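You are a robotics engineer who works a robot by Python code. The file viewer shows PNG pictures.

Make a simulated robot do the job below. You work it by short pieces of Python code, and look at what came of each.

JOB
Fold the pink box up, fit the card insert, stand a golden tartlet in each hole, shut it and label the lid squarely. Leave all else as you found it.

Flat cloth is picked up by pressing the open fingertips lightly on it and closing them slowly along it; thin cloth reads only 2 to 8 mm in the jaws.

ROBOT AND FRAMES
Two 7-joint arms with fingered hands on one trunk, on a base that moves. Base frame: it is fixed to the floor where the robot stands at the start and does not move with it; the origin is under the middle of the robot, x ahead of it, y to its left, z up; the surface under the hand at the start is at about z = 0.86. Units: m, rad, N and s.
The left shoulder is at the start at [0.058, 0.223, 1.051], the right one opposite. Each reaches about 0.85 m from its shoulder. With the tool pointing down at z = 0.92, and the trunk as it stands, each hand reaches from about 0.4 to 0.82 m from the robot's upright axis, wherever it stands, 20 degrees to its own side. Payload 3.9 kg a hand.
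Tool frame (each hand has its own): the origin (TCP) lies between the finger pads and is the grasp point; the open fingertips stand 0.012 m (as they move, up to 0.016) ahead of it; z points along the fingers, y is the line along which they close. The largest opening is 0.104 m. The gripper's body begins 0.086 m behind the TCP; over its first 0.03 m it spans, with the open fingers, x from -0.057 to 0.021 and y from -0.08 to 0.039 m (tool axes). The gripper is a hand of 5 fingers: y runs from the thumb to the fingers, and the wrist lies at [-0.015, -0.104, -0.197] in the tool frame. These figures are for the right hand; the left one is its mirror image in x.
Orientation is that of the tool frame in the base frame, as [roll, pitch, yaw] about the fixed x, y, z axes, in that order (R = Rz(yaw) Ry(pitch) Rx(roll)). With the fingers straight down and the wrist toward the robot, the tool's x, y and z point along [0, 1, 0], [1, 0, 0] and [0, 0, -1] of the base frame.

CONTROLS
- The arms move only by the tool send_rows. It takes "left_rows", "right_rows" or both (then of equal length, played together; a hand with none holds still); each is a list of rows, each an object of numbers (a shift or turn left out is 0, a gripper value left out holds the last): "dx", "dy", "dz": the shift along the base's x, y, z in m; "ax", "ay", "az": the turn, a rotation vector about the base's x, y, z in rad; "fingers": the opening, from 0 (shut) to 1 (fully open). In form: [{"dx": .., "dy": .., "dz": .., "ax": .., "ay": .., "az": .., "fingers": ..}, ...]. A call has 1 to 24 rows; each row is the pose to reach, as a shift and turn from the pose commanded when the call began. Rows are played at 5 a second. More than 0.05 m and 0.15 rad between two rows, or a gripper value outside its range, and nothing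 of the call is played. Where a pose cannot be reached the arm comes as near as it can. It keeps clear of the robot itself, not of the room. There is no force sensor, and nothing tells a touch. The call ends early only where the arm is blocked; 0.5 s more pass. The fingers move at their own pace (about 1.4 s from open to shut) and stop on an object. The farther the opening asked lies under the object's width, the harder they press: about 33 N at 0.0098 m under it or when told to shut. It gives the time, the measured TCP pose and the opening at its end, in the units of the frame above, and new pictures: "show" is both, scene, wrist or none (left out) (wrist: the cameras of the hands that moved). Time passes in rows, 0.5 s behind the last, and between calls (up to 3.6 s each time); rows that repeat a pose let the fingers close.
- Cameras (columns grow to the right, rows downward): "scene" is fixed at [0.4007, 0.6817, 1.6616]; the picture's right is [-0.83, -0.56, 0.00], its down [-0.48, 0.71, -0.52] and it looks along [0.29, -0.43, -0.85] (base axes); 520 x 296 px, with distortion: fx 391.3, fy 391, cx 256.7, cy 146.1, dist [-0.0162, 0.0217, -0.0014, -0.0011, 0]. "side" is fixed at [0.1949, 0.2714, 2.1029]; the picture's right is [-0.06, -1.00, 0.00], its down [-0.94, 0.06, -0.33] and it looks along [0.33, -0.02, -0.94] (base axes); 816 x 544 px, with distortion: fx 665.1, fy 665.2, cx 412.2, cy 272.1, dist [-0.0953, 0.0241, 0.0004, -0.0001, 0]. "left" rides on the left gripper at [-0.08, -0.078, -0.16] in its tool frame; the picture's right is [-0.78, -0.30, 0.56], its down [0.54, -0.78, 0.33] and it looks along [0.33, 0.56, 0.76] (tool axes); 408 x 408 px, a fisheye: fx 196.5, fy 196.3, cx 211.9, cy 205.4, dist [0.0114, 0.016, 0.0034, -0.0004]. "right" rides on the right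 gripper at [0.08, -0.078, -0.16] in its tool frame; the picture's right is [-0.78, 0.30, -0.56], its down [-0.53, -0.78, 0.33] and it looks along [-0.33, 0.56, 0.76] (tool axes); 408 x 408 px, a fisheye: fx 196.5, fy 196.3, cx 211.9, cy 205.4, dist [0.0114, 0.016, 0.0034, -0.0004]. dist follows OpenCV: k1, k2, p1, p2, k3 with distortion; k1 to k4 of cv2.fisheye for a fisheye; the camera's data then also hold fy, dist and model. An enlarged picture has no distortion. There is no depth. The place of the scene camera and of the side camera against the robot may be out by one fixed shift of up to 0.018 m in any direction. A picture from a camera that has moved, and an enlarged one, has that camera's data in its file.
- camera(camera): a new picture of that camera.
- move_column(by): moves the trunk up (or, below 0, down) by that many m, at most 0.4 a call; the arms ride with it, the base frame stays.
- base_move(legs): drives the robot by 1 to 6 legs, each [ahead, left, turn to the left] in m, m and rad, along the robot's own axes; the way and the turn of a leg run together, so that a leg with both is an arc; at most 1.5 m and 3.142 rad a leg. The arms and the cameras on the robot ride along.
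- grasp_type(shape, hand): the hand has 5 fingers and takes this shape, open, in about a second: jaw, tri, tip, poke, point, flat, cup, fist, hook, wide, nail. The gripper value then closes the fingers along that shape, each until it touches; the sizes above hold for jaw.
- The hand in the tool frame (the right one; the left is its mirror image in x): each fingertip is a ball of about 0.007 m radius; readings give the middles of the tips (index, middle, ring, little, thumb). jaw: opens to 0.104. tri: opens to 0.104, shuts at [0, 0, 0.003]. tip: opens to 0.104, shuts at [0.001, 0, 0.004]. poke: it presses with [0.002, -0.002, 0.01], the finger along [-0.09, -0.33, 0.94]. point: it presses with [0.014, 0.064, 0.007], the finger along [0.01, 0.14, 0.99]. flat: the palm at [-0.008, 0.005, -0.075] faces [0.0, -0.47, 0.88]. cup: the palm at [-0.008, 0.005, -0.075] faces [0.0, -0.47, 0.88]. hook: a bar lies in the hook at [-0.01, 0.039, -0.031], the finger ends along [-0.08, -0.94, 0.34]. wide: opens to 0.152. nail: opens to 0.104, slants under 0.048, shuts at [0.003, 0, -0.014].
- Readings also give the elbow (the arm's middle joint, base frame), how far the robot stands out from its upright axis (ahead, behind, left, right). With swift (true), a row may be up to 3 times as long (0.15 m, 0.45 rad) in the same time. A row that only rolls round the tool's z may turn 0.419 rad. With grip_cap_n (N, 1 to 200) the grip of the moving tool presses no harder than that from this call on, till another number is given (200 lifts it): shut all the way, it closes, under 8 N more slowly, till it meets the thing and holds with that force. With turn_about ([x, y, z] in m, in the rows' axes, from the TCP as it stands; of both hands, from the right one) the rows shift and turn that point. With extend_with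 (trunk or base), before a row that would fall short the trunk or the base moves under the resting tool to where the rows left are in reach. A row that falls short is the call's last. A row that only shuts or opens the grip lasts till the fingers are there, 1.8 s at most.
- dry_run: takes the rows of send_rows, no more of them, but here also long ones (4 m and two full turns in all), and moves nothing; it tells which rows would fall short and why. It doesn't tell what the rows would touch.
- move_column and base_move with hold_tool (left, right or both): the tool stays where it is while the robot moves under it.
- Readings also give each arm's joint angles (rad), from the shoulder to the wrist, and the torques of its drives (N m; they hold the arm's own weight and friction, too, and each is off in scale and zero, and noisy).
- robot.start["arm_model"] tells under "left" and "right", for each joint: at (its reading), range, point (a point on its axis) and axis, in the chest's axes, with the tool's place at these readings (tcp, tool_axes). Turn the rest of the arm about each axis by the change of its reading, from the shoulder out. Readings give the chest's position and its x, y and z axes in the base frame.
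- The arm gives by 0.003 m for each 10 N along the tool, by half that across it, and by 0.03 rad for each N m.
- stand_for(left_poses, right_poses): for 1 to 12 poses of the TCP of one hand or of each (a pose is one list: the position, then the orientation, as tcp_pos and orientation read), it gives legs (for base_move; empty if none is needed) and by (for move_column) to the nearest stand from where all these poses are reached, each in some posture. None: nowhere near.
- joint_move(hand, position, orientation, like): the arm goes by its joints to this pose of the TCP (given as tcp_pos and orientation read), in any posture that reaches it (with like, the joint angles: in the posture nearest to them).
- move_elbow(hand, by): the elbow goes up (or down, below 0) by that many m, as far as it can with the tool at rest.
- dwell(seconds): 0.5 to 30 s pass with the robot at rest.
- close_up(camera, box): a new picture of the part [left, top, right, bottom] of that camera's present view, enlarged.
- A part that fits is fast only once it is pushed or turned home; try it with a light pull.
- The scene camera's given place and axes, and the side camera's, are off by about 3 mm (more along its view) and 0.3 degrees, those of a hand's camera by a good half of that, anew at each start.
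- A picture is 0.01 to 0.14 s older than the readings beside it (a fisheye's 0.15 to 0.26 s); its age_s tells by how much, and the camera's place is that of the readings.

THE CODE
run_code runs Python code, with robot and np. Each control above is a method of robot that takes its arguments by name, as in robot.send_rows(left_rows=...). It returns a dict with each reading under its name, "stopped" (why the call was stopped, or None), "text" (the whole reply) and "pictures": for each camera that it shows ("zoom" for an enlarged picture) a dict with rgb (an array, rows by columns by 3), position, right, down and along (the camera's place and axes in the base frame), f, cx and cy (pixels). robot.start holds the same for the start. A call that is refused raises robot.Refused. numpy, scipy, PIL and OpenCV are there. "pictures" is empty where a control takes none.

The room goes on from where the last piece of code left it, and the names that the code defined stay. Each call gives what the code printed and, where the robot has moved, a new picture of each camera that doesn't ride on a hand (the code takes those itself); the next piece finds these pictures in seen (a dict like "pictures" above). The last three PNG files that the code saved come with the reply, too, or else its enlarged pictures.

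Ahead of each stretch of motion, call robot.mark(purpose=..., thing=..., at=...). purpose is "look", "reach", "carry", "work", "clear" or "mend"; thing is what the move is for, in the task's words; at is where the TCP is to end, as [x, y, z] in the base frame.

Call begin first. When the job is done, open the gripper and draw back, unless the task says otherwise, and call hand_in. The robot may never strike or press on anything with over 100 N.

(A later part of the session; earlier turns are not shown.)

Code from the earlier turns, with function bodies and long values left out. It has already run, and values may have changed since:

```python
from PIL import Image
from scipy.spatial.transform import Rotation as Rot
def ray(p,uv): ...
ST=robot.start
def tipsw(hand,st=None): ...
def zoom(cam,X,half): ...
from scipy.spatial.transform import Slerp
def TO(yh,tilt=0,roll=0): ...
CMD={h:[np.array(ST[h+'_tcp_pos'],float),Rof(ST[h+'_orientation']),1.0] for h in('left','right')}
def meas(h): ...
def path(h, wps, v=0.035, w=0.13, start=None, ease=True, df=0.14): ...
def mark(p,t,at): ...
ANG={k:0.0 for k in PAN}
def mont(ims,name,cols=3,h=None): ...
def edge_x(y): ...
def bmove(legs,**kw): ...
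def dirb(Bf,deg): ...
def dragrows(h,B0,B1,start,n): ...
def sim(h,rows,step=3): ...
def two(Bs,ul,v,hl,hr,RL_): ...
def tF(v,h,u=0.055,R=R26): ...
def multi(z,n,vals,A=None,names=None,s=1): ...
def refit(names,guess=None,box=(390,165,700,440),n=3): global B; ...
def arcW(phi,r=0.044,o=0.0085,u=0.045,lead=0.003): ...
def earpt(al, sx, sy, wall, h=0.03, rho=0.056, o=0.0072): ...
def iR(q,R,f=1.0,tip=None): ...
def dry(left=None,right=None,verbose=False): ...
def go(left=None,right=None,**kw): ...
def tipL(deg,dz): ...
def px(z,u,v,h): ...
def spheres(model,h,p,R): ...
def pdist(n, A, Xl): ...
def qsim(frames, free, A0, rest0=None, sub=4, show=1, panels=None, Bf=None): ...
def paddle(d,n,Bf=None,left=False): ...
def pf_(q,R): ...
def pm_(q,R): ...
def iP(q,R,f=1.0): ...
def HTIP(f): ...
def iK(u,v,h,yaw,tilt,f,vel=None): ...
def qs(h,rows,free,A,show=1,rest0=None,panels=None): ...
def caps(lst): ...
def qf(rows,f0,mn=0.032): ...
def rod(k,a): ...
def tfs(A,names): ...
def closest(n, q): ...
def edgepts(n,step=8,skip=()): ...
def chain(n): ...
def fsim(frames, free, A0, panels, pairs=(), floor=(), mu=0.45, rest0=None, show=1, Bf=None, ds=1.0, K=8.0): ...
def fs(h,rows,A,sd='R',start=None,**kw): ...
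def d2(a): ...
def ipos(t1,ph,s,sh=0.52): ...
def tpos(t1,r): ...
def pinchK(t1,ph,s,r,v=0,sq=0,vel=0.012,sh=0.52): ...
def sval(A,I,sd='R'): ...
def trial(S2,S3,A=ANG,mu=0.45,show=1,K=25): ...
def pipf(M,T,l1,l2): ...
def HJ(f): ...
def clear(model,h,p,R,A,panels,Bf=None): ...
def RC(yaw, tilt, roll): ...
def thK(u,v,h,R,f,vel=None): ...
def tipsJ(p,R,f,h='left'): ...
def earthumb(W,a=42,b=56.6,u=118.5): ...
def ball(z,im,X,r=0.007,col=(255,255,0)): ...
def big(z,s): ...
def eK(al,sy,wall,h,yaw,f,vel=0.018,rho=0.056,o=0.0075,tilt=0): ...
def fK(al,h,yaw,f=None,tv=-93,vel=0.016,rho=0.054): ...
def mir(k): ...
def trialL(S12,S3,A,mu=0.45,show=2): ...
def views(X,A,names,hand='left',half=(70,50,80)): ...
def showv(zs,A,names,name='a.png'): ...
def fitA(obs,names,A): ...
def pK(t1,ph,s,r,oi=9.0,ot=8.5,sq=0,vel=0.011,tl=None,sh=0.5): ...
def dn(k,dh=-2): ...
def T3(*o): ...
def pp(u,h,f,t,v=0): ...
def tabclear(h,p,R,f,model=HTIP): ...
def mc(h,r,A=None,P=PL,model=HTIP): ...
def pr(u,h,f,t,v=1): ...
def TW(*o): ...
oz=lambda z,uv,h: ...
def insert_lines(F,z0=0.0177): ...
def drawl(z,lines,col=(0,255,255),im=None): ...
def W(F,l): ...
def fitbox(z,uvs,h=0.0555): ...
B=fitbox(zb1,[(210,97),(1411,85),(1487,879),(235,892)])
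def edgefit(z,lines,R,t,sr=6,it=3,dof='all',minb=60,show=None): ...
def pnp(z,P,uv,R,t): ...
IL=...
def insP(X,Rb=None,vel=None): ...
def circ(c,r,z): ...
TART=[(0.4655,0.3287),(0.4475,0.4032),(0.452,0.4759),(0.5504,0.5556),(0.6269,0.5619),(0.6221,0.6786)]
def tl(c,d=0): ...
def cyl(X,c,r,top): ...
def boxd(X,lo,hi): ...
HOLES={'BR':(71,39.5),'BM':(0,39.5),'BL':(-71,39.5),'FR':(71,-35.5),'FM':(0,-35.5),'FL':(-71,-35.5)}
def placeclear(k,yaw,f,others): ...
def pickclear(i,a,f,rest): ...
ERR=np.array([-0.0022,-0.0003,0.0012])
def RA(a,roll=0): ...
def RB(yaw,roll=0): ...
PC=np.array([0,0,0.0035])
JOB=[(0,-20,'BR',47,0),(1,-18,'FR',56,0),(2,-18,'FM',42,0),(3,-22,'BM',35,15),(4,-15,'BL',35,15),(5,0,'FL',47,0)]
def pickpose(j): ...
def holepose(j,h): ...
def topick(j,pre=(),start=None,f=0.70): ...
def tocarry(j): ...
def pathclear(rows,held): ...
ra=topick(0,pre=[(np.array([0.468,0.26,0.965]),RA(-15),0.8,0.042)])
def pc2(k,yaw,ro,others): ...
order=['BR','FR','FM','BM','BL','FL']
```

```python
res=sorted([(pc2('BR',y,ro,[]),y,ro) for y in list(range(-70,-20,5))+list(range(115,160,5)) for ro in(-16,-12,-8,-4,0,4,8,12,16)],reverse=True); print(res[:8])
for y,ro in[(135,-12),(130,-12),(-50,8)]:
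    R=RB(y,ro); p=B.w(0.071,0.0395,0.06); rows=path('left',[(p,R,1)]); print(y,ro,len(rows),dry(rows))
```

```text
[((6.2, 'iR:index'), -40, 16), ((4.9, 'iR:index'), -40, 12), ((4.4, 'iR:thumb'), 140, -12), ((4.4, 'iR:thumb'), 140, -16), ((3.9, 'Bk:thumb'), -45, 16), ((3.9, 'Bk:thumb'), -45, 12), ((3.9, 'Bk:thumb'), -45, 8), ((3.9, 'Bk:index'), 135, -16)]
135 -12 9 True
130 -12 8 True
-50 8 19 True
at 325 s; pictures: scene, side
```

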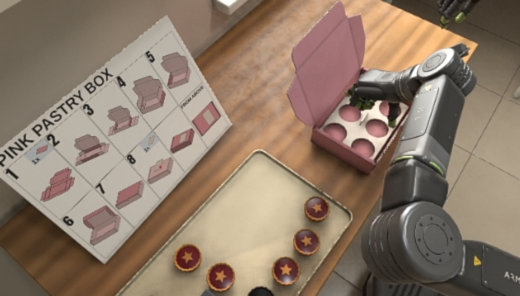

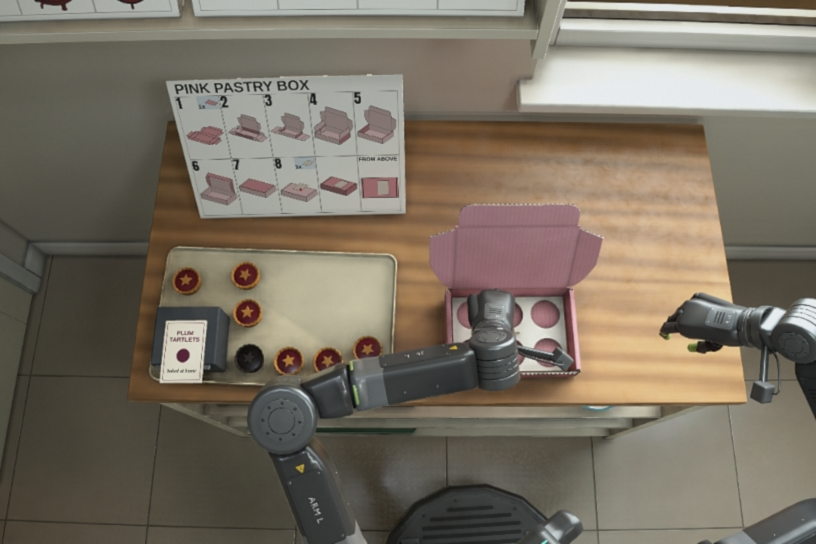

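```python
JOB=[(0,-25,'FM',38,0),(1,-20,'FR',51,-8),(2,-18,'BR',51,4),(3,-22,'BM',34,13),(4,-20,'BL',45,14),(5,-5,'FL',48,0)]
def tocarry(j):
    p,R=pickpose(j); q,Rq=holepose(j,58); top=0.86+0.098; d=(p-q)[:2]/np.linalg.norm((p-q)[:2])
    w=[(p+[0,0,0.028],R,0,0.02)]
    if p[0]>0.52: w.append((np.array([p[0]-0.002,p[1]-0.06,top-0.012]),None,0,0.036)); w.append((np.array([min(p[0]-0.04,0.53),0.36,top]),None,0,0.044)); d=np.array([0.1,1])
    else: w.append((np.r_[p[:2]-d*0.04,top-0.015],None,0,0.036))
    w+=[(np.r_[q[:2]+d*0.04,top],Rq,0,0.044),(q+[0,0,0.02],Rq,0,0.025),(q,Rq,0,0.016)]
    # spread the turn over the way
    sl=Slerp([0,1],Rot.from_matrix([R,Rq])); L=np.cumsum([np.linalg.norm(b[0]-a[0]) for a,b in zip(w[:-1],w[1:])]); n=len(w)-3
    w=[w[0]]+[(x[0],sl(min(1,L[i]/L[n-1])).as_matrix(),x[2],x[3]) for i,x in enumerate(w[1:])]
    return path('left',w,start=(p,R,0),w=0.14)
for j in range(6): r=tocarry(j); print(j,len(r),pathclear(r,True))
def grab_carry(j,ra):
    p,R=pickpose(j); mark('reach','golden tartlet',p); go(ra,quiet=True); T0=tipsw('left')[[0,4]]
    go([(p,R,0.0)],quiet=True,grip_cap_n=5); T1=tipsw('left')[[0,4]]; w=ST['left_width']
    print('open',np.round((T0-np.r_[TART[JOB[j][0]],0.8838])*1000,1).tolist(),'shut',np.round((T1-np.r_[TART[JOB[j][0]],0.8838])*1000,1).tolist(),'w',w)
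    if not 0.044<w<0.062: print('GRIP?'); return False
    mark('carry','golden tartlet',holepose(j,23.5)[0]); go(tocarry(j)); print('w',ST['left_width'],np.round(np.array(ST['left_fingertips'])[[0,4]]*1000,1).tolist()); return True
ra=topick(0,pre=[(np.array([0.468,0.26,0.965]),RA(-20),0.8,0.042)])
ok=grab_carry(0,ra)
pm,Rm=meas('left'); zl=big(zoom('left',pm+Rm@PC,80),2.4); im=zl['rgb'].copy()
n,x,rd=spheres(HTIP(0.52),'left',pm,Rm)
for a,b,c in list(zip(n,x,rd))[7::8]:
    if a in('index','curl','thumb'): ball(zl,im,b,c)
T=tipsw('left'); c0=(T[0]+T[4])/2
mont([zl['rgb'],drawl(zl,[circ(c0,0.0273,c0[2]+0.004)]+[W(B,l+[0,0.002,0.0155])+[0,0.001,0] for l in IL],im=im)],'a.png',cols=2)
```

```text
0 12 (np.float64(15.3), 'iL:tart')
1 15 (14.3, 'F:thumb')
2 17 (6.1, 'Bk:index')
3 17 (np.float64(9.1), 'disp:tart')
4 16 (8.4, 'Bk:index')
5 19 (10.4, 'iL:thumb')
open [[36.7, -16.3, 0.4], [-42.9, 21.1, 1.6]] shut [[26.5, -11.2, -0.2], [-32.6, 16.8, 1.3]] w 0.0504
left tcp [0.4459 0.0625 0.9222] err mm [-1.9  0.3  1.9] rot [ 0.2  0.  -0. ] w 0.0502 elbow [0.3251, 0.452, 1.1173] q [1.962, 0.433, -1.609, 1.838, 1.464, -0.997, 0.539]
right tcp [ 0.4183 -0.2004  1.0269] err mm [-1.7 -0.4 -3.1] rot [-0.1  0.   0.2] w 0.0316 elbow [0.1347, -0.4218, 1.086] q [2.053, 1.269, -1.377, 1.761, 2.065, -1.456, -0.452]
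t 332.2 chest [-0.0098, 0.107, 1.0553]
w 0.0502 [[-0.1, 31.7, 4.3], [-0.7, -32.8, 3.3]]
at 332 s; pictures: scene, side, a.png
```

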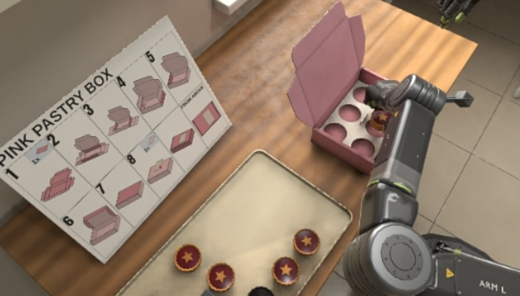

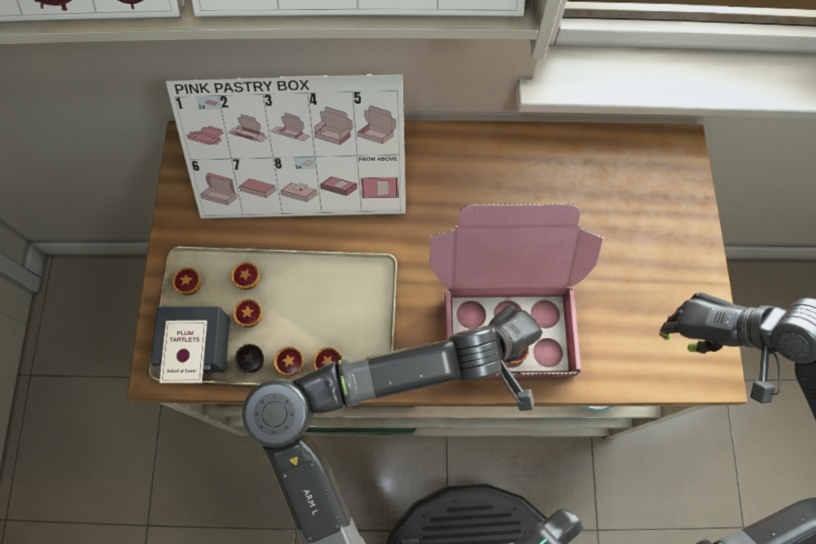

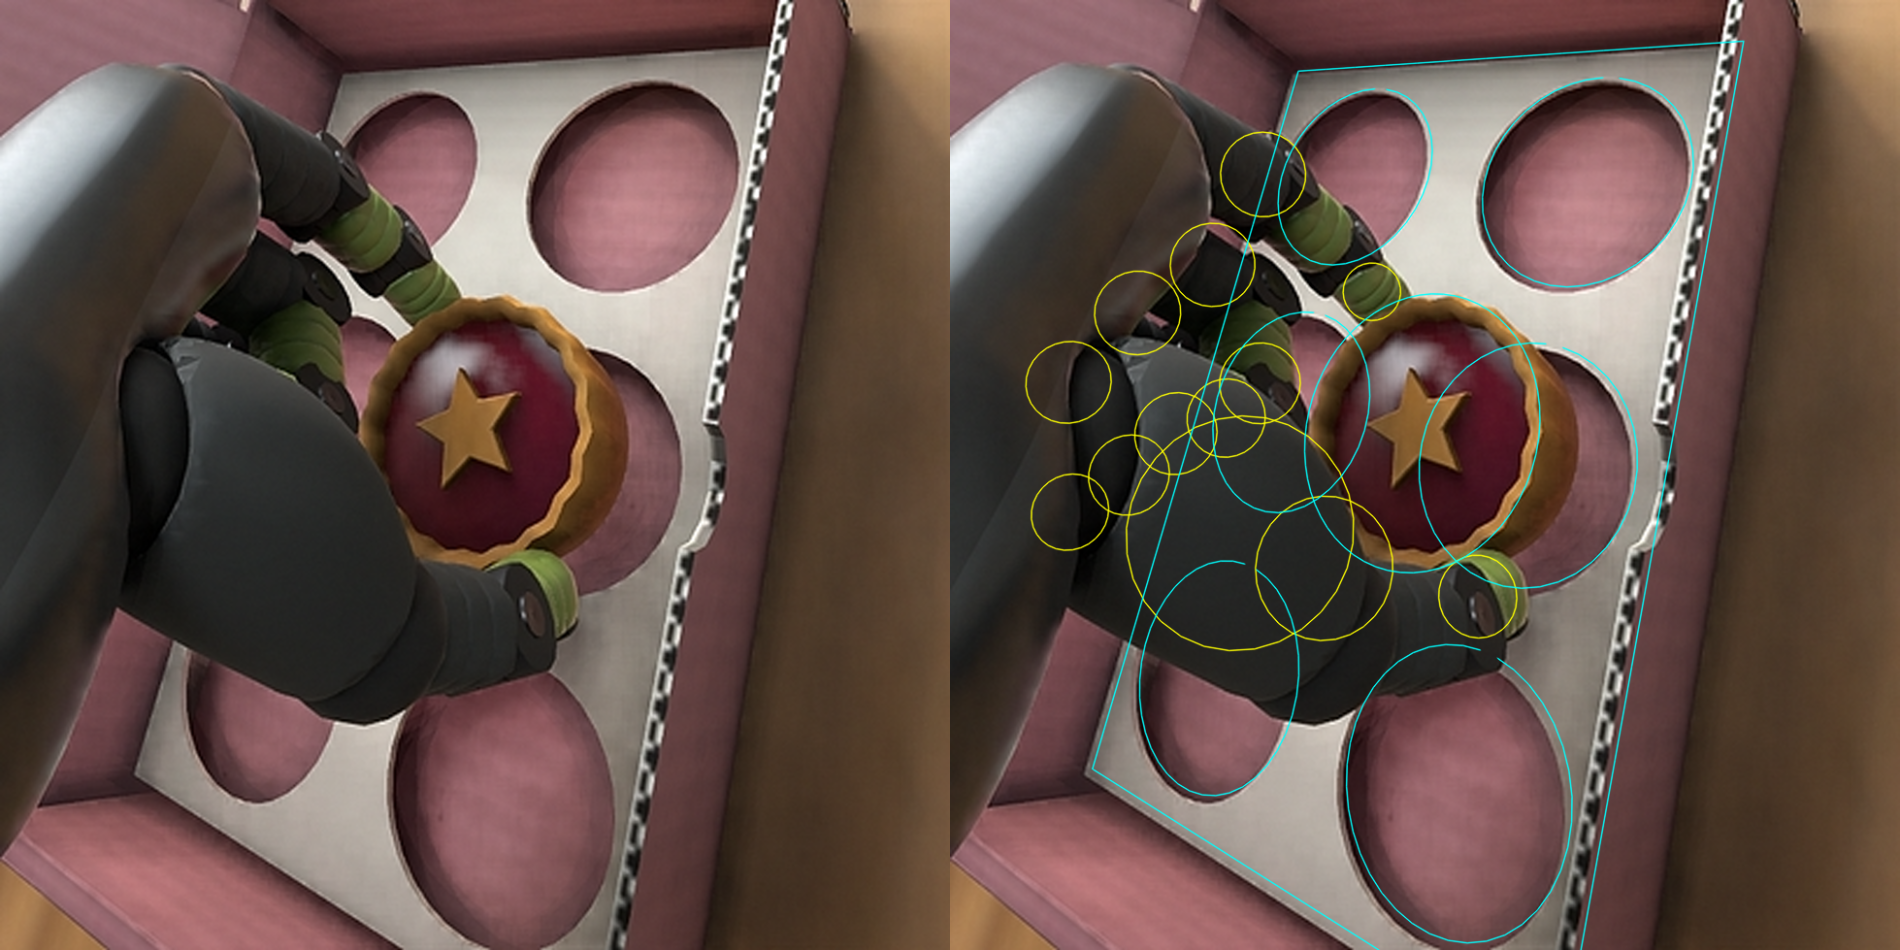

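```python
s=979/950
def tool_on_x(z,uv,x0=0.0):
    d=np.ravel(ray(z,np.array(uv)*s)); o=Rm.T@(z['position']-pm); d=Rm.T@d; return np.round((o+d*(x0-o[0])/d[0])*1000,1)
for nm,uv in[('thumb tip',(545,592)),('IP centre',(512,615)),('IP outer',(520,675)),('prox outer',(470,688)),('prox outer2',(425,697)),('prox inner',(450,565)),('MCP outer',(365,722)),('thenar outer',(250,678)),('index DIP outer',(415,208)),('index PIP outer',(335,130)),('index PIP inner',(290,240)),('mid PIP',(335,265))]:
    print(nm,tool_on_x(zl,uv,0.0 if 'index' not in nm else -0.003), tool_on_x(zl,uv,0.006))
zs_=big(zoom('scene',pm,28),2); zt_=big(zoom('side',pm,35),1.3); ims=[]
for z in(zs_,zt_):
    im=z['rgb'].copy()
    for a,b,c in list(zip(n,x,rd))[7::8]:
        if a in('index','thumb'): ball(z,im,b,c)
    ims.append(im)
zr_=big(zoom('right',pm,45),2); im=zr_['rgb'].copy()
for a,b,c in list(zip(n,x,rd))[7::8]:
    if a in('index','thumb','curl'): ball(zr_,im,b,c)
mont(ims+[im],'a.png',cols=2,h=600)
```

```text
thumb tip [  0.  -33.2  10.1] [  6.  -29.8  22.9]
IP centre [  0.  -38.2  -5.5] [  6.  -35.2   6.1]
IP outer [  0.  -48.2  -9.6] [  6.  -46.    1.6]
prox outer [  0.  -50.  -25.9] [  6.  -47.9 -15.9]
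prox outer2 [  0.  -51.  -38.2] [  6.  -49.  -29.1]
prox inner [  0.  -30.6 -20.7] [  6.  -27.  -10.3]
MCP outer [  0.  -53.8 -52.8] [  6.  -52.  -44.7]
thenar outer [  0.  -48.3 -71.8] [  6.  -46.1 -65.2]
index DIP outer [-3.  58.5  8.5] [ 6.  74.3 28.2]
index PIP outer [ -3.   69.1 -17.3] [ 6.  86.2 -0.6]
index PIP inner [ -3.   25.2 -45.6] [  6.   37.2 -32.2]
mid PIP [  0.   28.5 -28.6] [  6.   36.4 -18.8]
at 332 s; pictures: a.png
```

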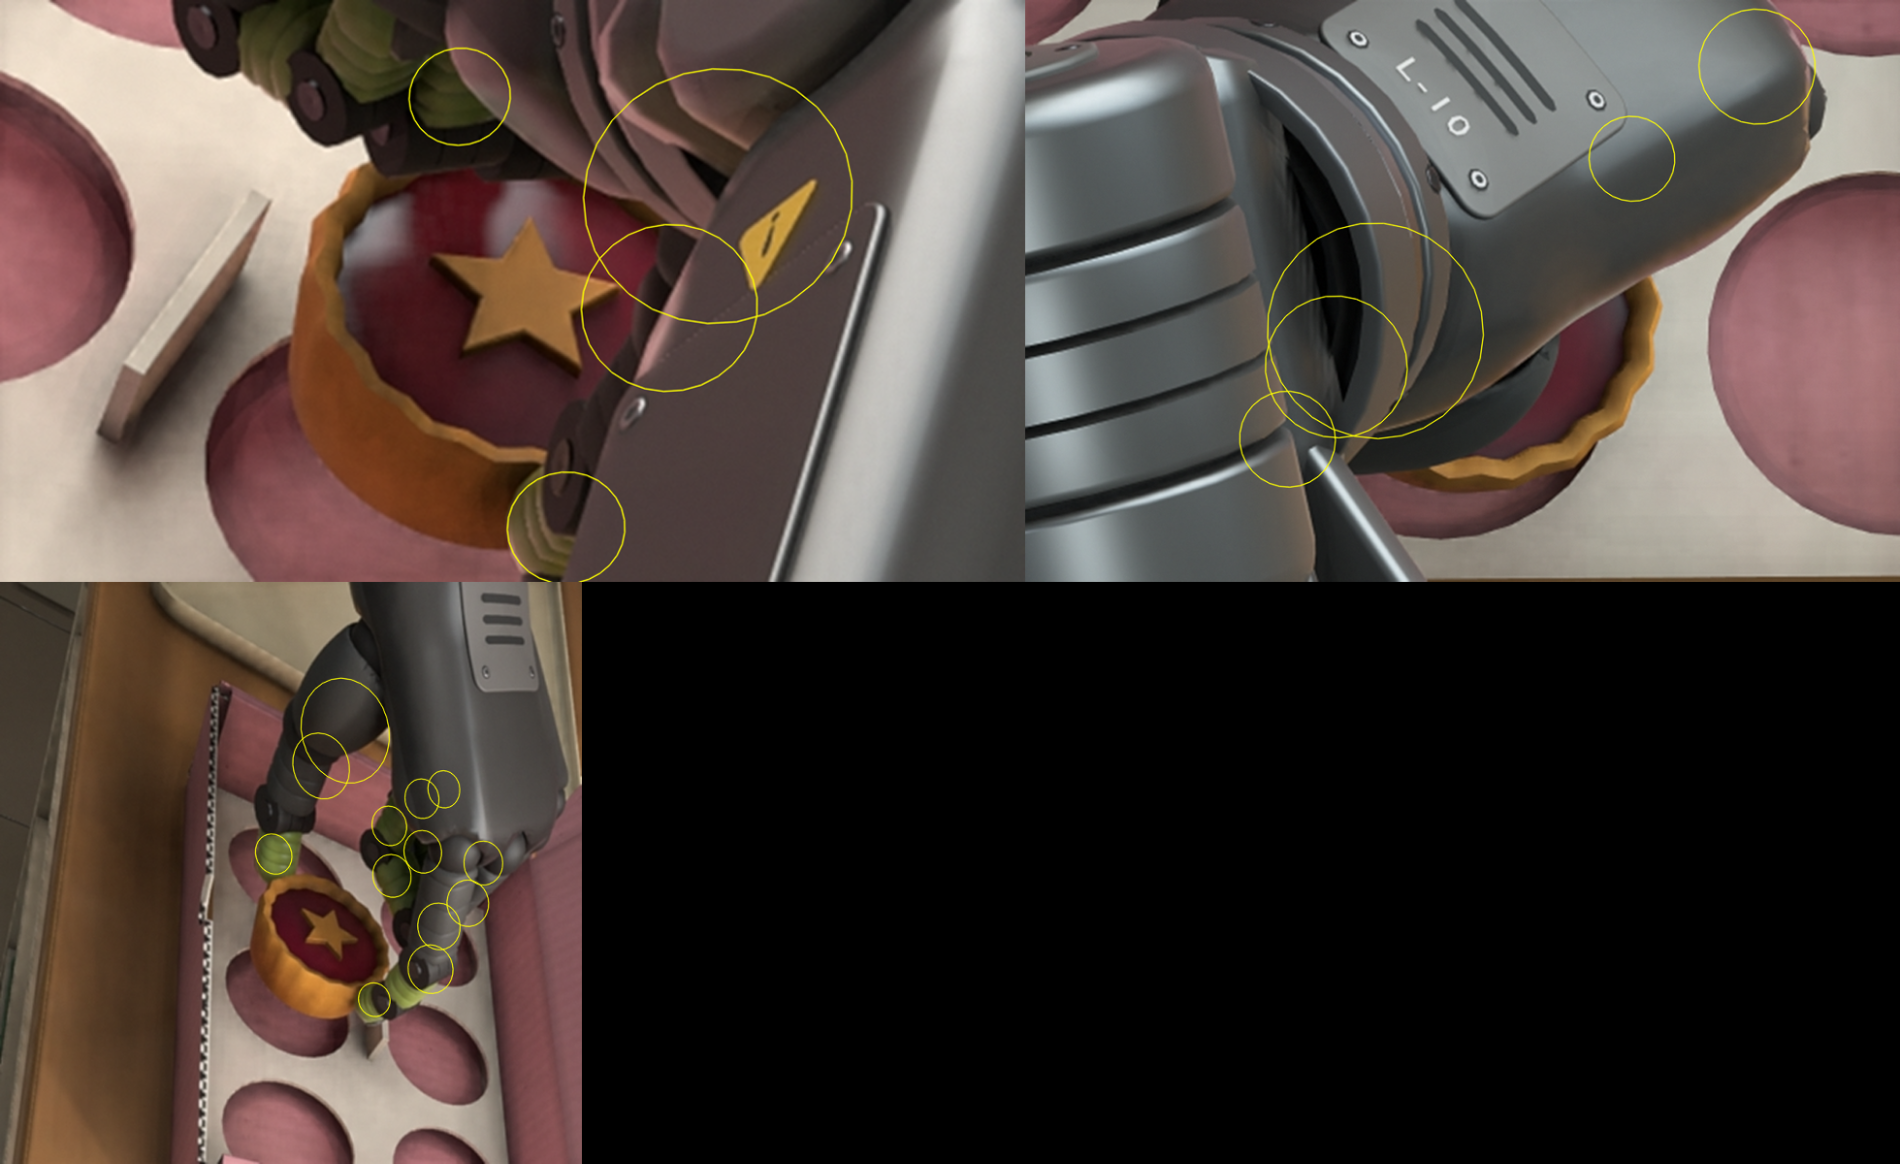

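```python
HTIP0=HTIP
def HTIP(f):
    m=HTIP0(f); a=(f-0.5)/0.5; li=lambda p,q: p+(q-p)*a
    m[-1]=('thumb',[(3,li(-27,-28),-85,18),(1,li(-40,-43),-52,13),(0,li(-41,-50.5),-27,9.5),(0,li(-39,-55),-12,9),(0,-7.5-51.5*f,2.5,7)]); return m
IF=[B.M.copy(),B.w(0,0.002,0.0165)+[0,0.001,0]]
def seeins(z=None,skip=()):
    pm,Rm=meas('left'); z=z or big(zoom('left',pm+Rm@PC,110),2)
    L=[IL[0]]+[IL[i+1] for i,k in enumerate(['FL','BL','FM','BM','FR','BR']) if k not in skip]
    R,t=edgefit(z,L,IF[0],IF[1],sr=7,dof='planar',minb=55); return z,R,t
z,R_,t_=seeins(); print('planar',B.l(t_)*1000,np.degrees(Rot.from_matrix(B.M.T@R_).as_rotvec()).round(2))
R2_,t2_=edgefit(z,IL,R_,t_,minb=55); print('full',B.l(t2_)*1000,np.degrees(Rot.from_matrix(B.M.T@R2_).as_rotvec()).round(2))
T=tipsw('left'); c0=(T[0]+T[4])/2; print('tart',B.l(c0)*1000)
Image.fromarray(drawl(z,[l@R_.T+t_ for l in IL]+[circ(c0,0.0273,c0[2]+0.004)])).save('a.png')
```

```text
n 74 med 0.38
planar [-2.8541  2.5928 16.5   ] [ 0.    0.   -0.06]
n 78 med 0.25
full [-2.847   2.3432 17.094 ] [ 0.11 -0.11 -0.11]
tart [ -1.8157 -35.9661  58.4012]
at 332 s; pictures: a.png
```

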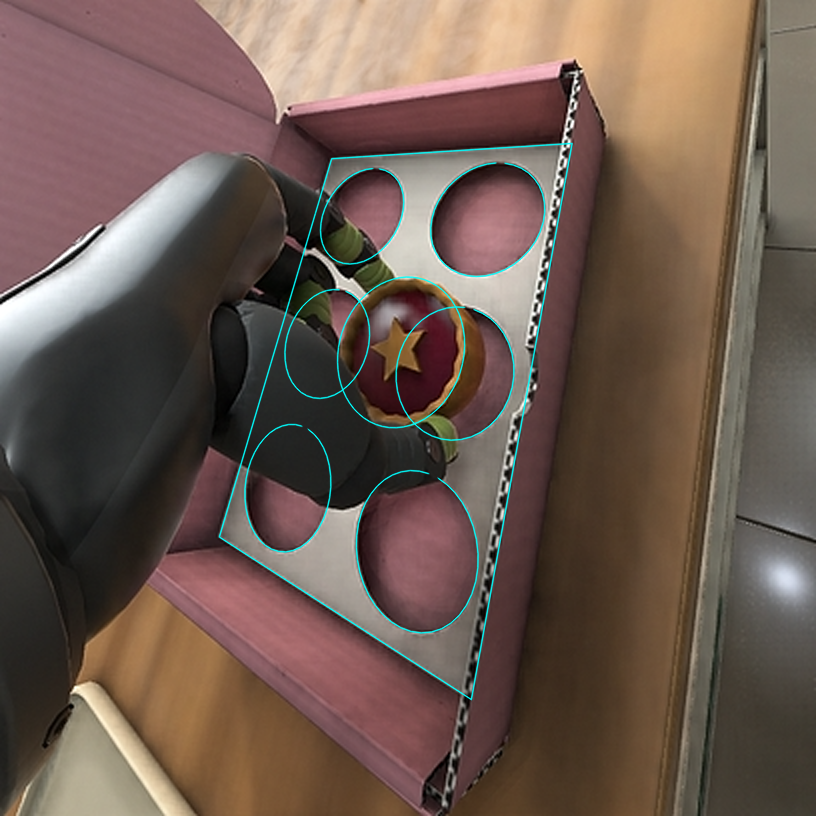

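```python
IF=[R_,t_.copy()]; IF[1][2]=0.877
def putrows(j,hole,c0,hb=24.5,sh=0.0,fo=0.565):
    p0,R,_=CMD['left']; d=np.r_[hole[:2]-c0[:2],0]; dz=0.86+hb/1000-c0[2]; print('correct',np.round(B.M.T@d*1000,1),'down',round(dz*1000,1))
    p1=p0+d+[0,0,dz]; ra=path('left',[(p0+d+[0,0,-0.010],R,0,0.009),(p1,R,0,0.009)]); p2=p1+R[:,1]*sh
    return ra,[(p2,R,fo)],p2,R
def holeof(j,R_,t_): k=JOB[j][2]; return t_+R_@np.array([HOLES[k][0],HOLES[k][1]-2,0])/1000
def put_next(j,hole,c0,sh=0.0,fo=0.565,hb=24.5):
    ra,rb,p2,R=putrows(j,hole,c0,hb,sh,fo); go(ra,quiet=True); T=tipsw('left'); c=(T[0]+T[4])/2; print('at release: off',np.round(B.M.T@(c-hole)*1000,1),'h',np.round(B.l(T[[0,4]])[:,2]*1000,1))
    if np.linalg.norm((c-hole)[:2])>0.004 or c[2]>0.86+hb/1000+0.004: print('NOT SEATED'); return None
    mark('clear','golden tartlet',p2+[0,0,0.06]); go(rb,quiet=True); zrel=big(zoom('left',c,75),1.5)
    up=[(p2+[0,0,0.025],R,fo,0.016),(p2+[0,0,0.06],R,fo,0.03)]
    return up,zrel
def nextpick(j,up):
    p,R=pickpose(j); p2=up[-1][0]; Rm_=Slerp([0,1],Rot.from_matrix([up[-1][1],R]))
    pre=up+[(np.array([p2[0]*0.7+min(p[0],0.5)*0.3,p2[1]+0.06,0.962]),Rm_(0.15).as_matrix(),0.6,0.042)]
    if p[0]>0.52: pre+=[(np.array([0.53,0.36,0.962]),Rm_(0.6).as_matrix(),0.7,0.045),(np.array([p[0]-0.002,p[1]-0.05,0.952]),R,0.7,0.042)]
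    else: pre+=[(np.array([p[0],p[1]-0.05,0.952]),Rm_(0.9).as_matrix(),0.7,0.042)]
    ra=topick(j,pre=pre); print('pick path',len(ra),pathclear(ra[3:],False)); return ra
def hover_look(j):
    global IF
    z,R_,t_=seeins(skip=[JOB[i][2] for i in range(j)]); IF=[R_,t_.copy()]; T=tipsw('left'); c0=(T[0]+T[4])/2; hole=holeof(j,R_,t_)
    print('insert',B.l(t_)*1000,np.degrees(Rot.from_matrix(B.M.T@R_).as_rotvec()).round(2),'tart-hole',np.round(B.M.T@(c0-hole)*1000,1))
    z2=big(zoom('left',c0,45),2)
    return hole,c0,[drawl(z,[l@R_.T+t_ for l in IL]),drawl(z2,[circ(c0,0.0273,c0[2]+0.004)])]
r=put_next(0,holeof(0,R_,t_),c0)
if r:
    ok=grab_carry(1,nextpick(1,r[0]))
    if ok: hole,c0,ims=hover_look(1); mont([r[1]]+ims,'a.png',cols=3,h=620)
```

```text
correct [-1.1  1.1  0. ] down -33.9
at release: off [-0.2 -0.9  8.4] h [24.3 25.5]
pick path 15 (37.3, 'sL:index')
open [[41.1, -13.5, -2.3], [-40.4, 17.7, -0.4]] shut [[29.3, -7.8, -2.3], [-31.4, 13.4, -0.8]] w 0.0495
left tcp [ 0.4432 -0.0056  0.9186] err mm [-1.7  2.8 -1.7] rot [-0.1 -0.1 -0. ] w 0.0486 elbow [0.3409, 0.3957, 1.1207] q [1.963, 0.255, -1.628, 1.735, 1.386, -0.991, 0.915]
right tcp [ 0.4163 -0.2014  1.0282] err mm [-3.7 -1.4 -1.8] rot [-0.1  0.   0.2] w 0.0316 elbow [0.1373, -0.4191, 1.0914] q [2.053, 1.269, -1.377, 1.761, 2.065, -1.456, -0.45]
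t 344.5 chest [-0.0096, 0.1069, 1.0549]
w 0.0486 [[1.0, 30.1, 3.9], [0.0, -35.0, 3.0]]
n 61 med 0.3
insert [-2.8697  4.2104 17.    ] [ 0.    0.   -0.26] tart-hole [-3.  -3.2 38.1]
at 345 s; pictures: scene, side, a.png
```

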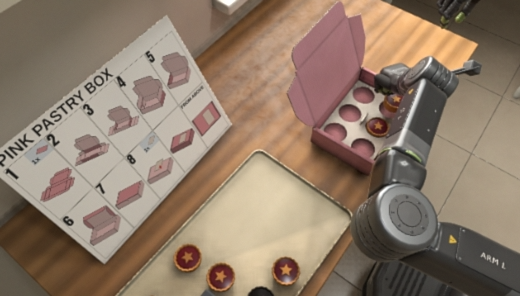

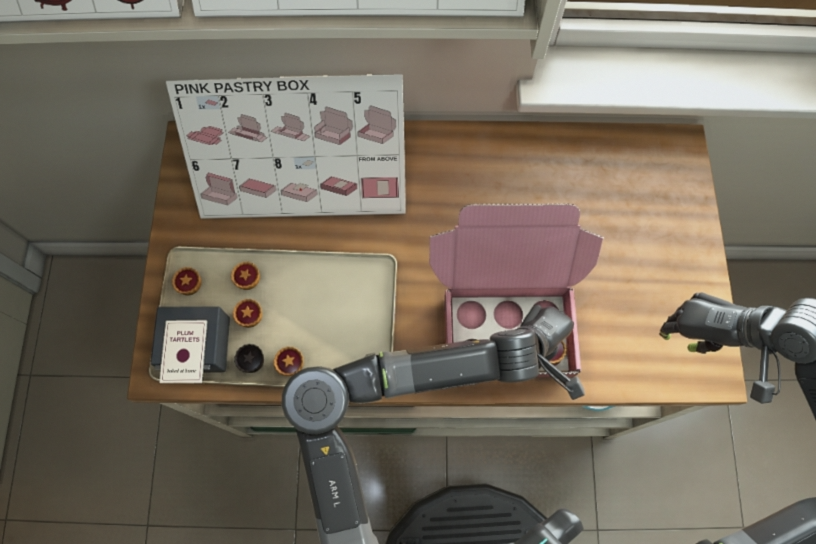

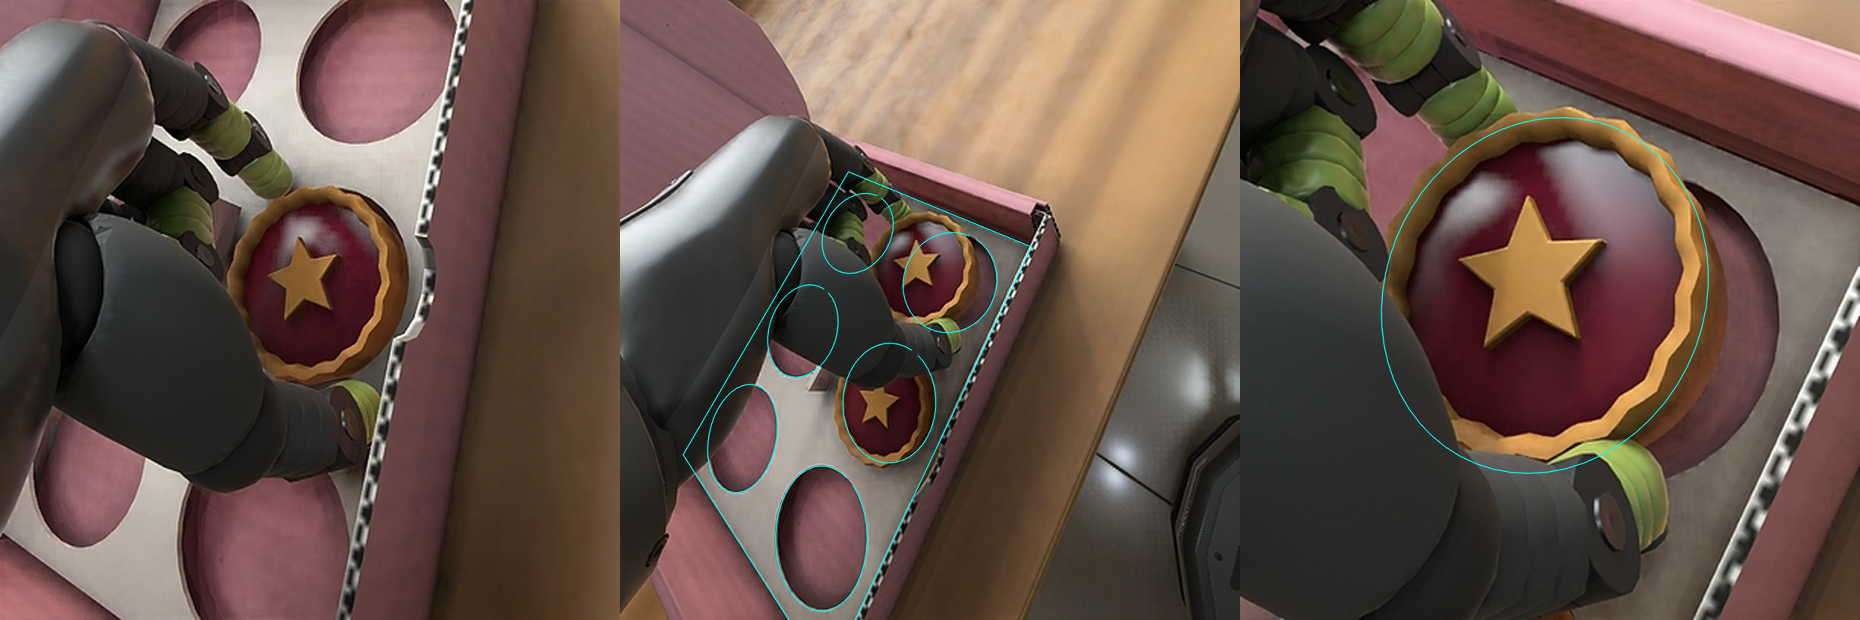

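```python
r=put_next(1,hole,c0)
if r:
    ok=grab_carry(2,nextpick(2,r[0]))
    if ok: hole,c0,ims=hover_look(2); mont([r[1]]+ims,'a.png',cols=3,h=620)
```

```text
correct [3.  3.2 0. ] down -30.6
at release: off [1.7 0.7 9.5] h [26. 27.]
pick path 19 (38.2, 'iL:index')
open [[41.7, -11.4, -1.3], [-41.0, 15.2, 0.1]] shut [[28.7, -8.0, -1.1], [-33.2, 12.1, 0.1]] w 0.049
left tcp [ 0.5171 -0.0108  0.9208] err mm [-2.3  1.5  0.5] rot [-0.1 -0.1 -0.2] w 0.0489 elbow [0.348, 0.3503, 1.1273] q [1.983, 0.113, -1.669, 1.456, 1.358, -1.044, 0.707]
right tcp [ 0.4172 -0.2022  1.0284] err mm [-2.8 -2.2 -1.6] rot [-0.1  0.   0.2] w 0.0316 elbow [0.1384, -0.4199, 1.0912] q [2.058, 1.269, -1.384, 1.763, 2.066, -1.454, -0.45]
t 358.6 chest [-0.0102, 0.107, 1.0567]
w 0.0489 [[0.0, 29.6, 3.7], [-0.2, -35.5, 2.9]]
n 37 med 0.21
insert [-2.9051  3.536  17.    ] [ 0.    0.   -0.23] tart-hole [-1.8 -3.8 40.5]
at 359 s; pictures: scene, side, a.png
```

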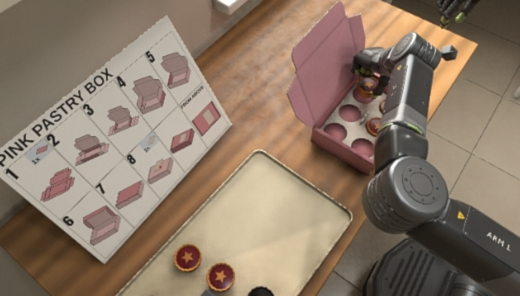

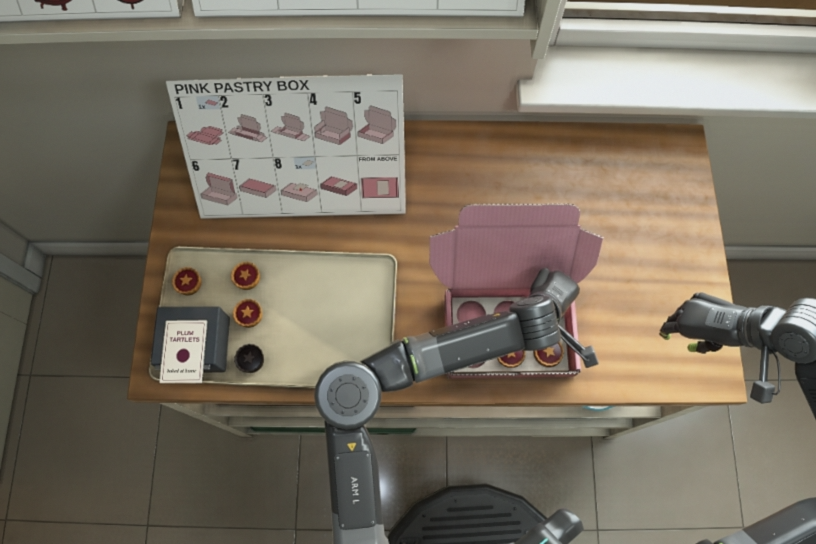

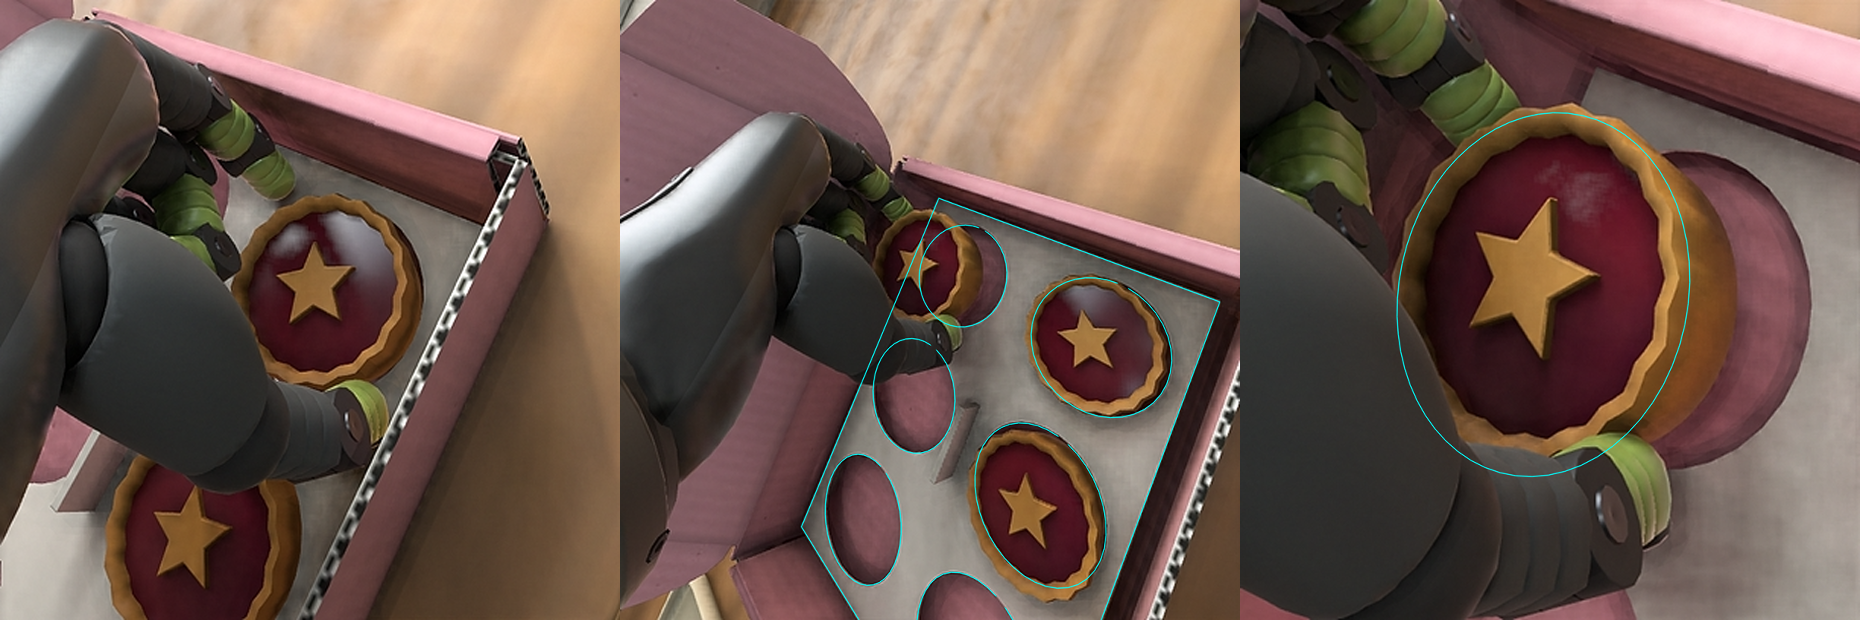

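```python
def tartc(): pm,Rm=meas('left'); T=tipsw('left'); c=pm+Rm@np.array([0,-0.0008,0.0035]); c[2]=(T[0,2]+T[4,2])/2; return c
def put_next(j,hole,sh=0.0,fo=0.565,hb=23.7,gain=0.7,bias=(0,0)):
    c0=tartc(); tgt=c0+(hole-c0)*gain+B.M@np.r_[bias,0]/1000
    ra,rb,p2,R=putrows(j,tgt,c0,hb,sh,fo); go(ra,quiet=True); c=tartc(); T=tipsw('left'); print('at release: off',np.round(B.M.T@(c-hole)*1000,1),'h',np.round(B.l(T[[0,4]])[:,2]*1000,1))
    if np.linalg.norm((c-hole)[:2])>0.004 or c[2]>0.86+0.029: print('NOT SEATED'); return None
    mark('clear','golden tartlet',p2+[0,0,0.06]); go(rb,quiet=True); zrel=big(zoom('left',c,75),1.5)
    return [(p2+[0,0,0.025],R,fo,0.016),(p2+[0,0,0.06],R,fo,0.03)],zrel
def hover_look(j):
    global IF
    z,R_,t_=seeins(skip=[JOB[i][2] for i in range(j)]); IF=[R_,t_.copy()]; c0=tartc(); hole=holeof(j,R_,t_)
    print('insert',B.l(t_)*1000,np.degrees(Rot.from_matrix(B.M.T@R_).as_rotvec()).round(2),'tart-hole',np.round(B.M.T@(c0-hole)*1000,1))
    z2=big(zoom('left',c0,45),2)
    return hole,c0,[drawl(z,[l@R_.T+t_ for l in IL]),drawl(z2,[circ(c0,0.0273,c0[2]+0.005)])]
print(pathclear([(*pickpose(3),0.70)],False),pathclear([(*pickpose(3),0.66)],False),pathclear(tocarry(3),True))
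r=put_next(2,hole,sh=-0.002,fo=0.56,bias=(-0.5,-0.5))
if r:
    ra=nextpick(3,r[0])
```

```text
(np.float64(8.7), 'disp:curl') (np.float64(8.7), 'disp:curl') (np.float64(9.1), 'disp:tart')
correct [-0.1  0.9  0. ] down -33.8
at release: off [ 1.9 -1.3  9.5] h [26.2 26.7]
pick path 20 (np.float64(8.7), 'disp:curl')
at 361 s; pictures: scene, side, 916_zoom.png
```

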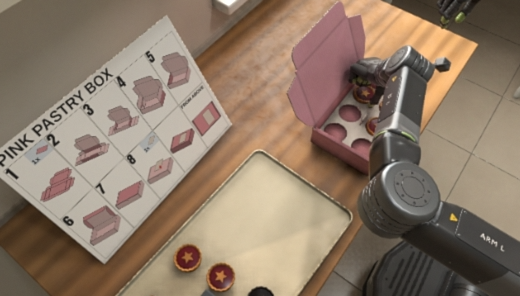

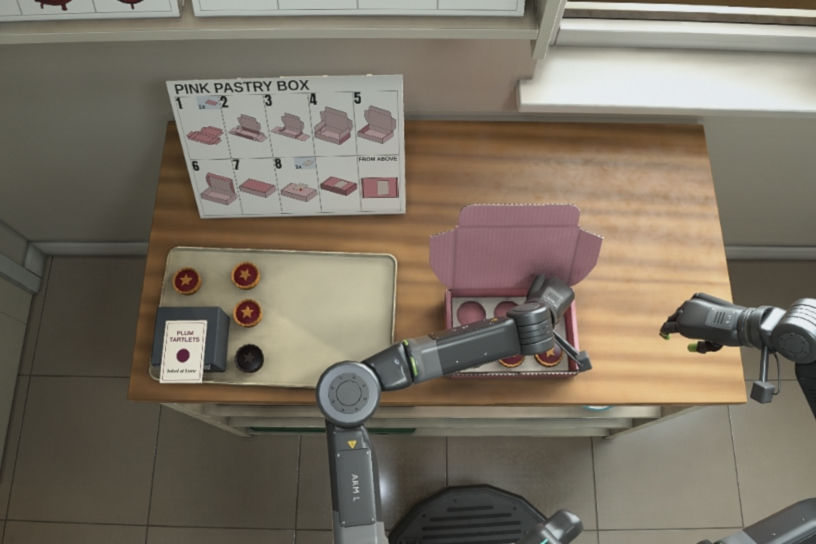

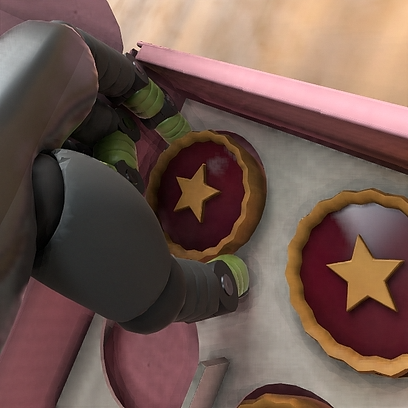

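```python
z2=big(zoom('left',hole,50),2.2)
Image.fromarray(drawl(z2,[circ(hole,0.0273,0.8878),circ(hole,0.02825,0.877),circ(holeof(1,*IF),0.0273,0.8878)])).save('a.png')
```

```text
at 361 s; pictures: a.png
```

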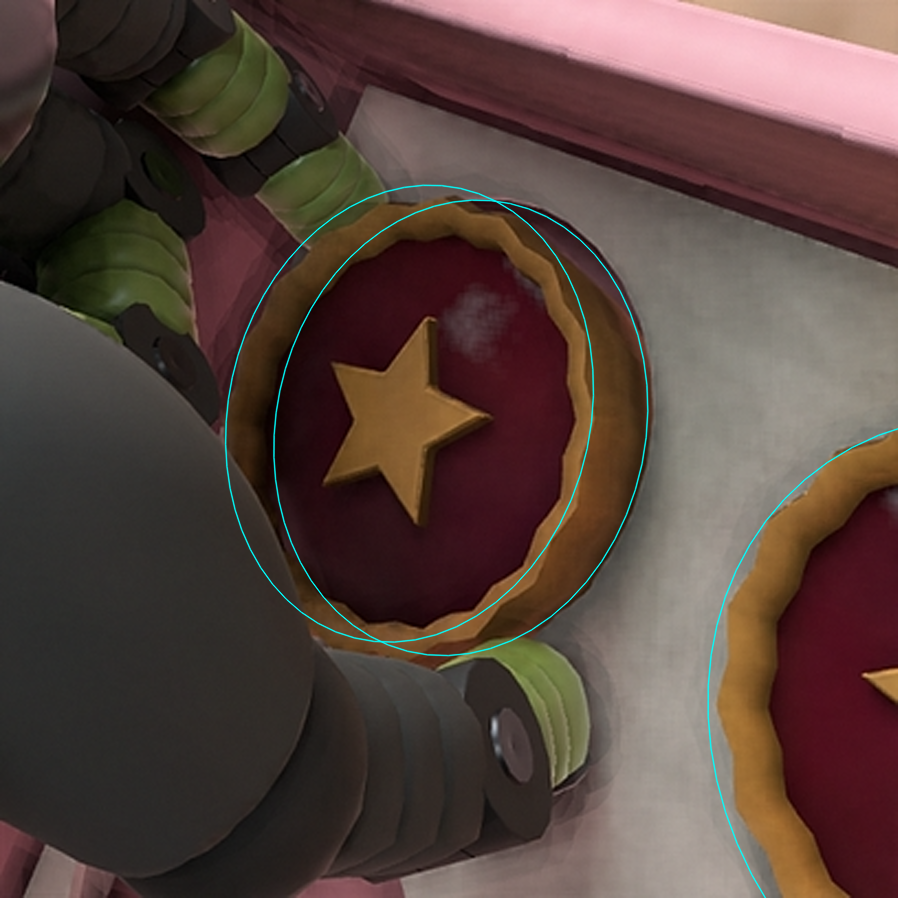

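```python
ok=grab_carry(3,ra)
if ok: hole,c0,ims=hover_look(3); mont(ims,'a.png',cols=2,h=700)
```

```text
open [[41.2, -15.7, 0.4], [-38.7, 17.0, 2.1]] shut [[30.6, -10.0, 0.5], [-30.0, 15.0, 1.4]] w 0.0504
left tcp [0.5189 0.058  0.921 ] err mm [-3.2 -0.4  0.8] rot [0.  0.1 0.1] w 0.0502 elbow [0.3344, 0.4217, 1.1223] q [1.97, 0.325, -1.66, 1.627, 1.381, -0.983, 0.321]
right tcp [ 0.4172 -0.2008  1.0282] err mm [-2.8 -0.8 -1.8] rot [-0.1  0.   0.2] w 0.0316 elbow [0.1395, -0.4205, 1.0906] q [2.054, 1.269, -1.386, 1.761, 2.066, -1.45, -0.454]
t 372.4 chest [-0.011, 0.1072, 1.0569]
w 0.0502 [[0.1, 29.2, 4.5], [0.2, -34.7, 3.3]]
n 31 med 0.36
insert [-2.5068  2.3005 17.    ] [ 0.    0.   -0.06] tart-hole [ 0.9 -1.8 40.2]
at 372 s; pictures: scene, side, a.png
```

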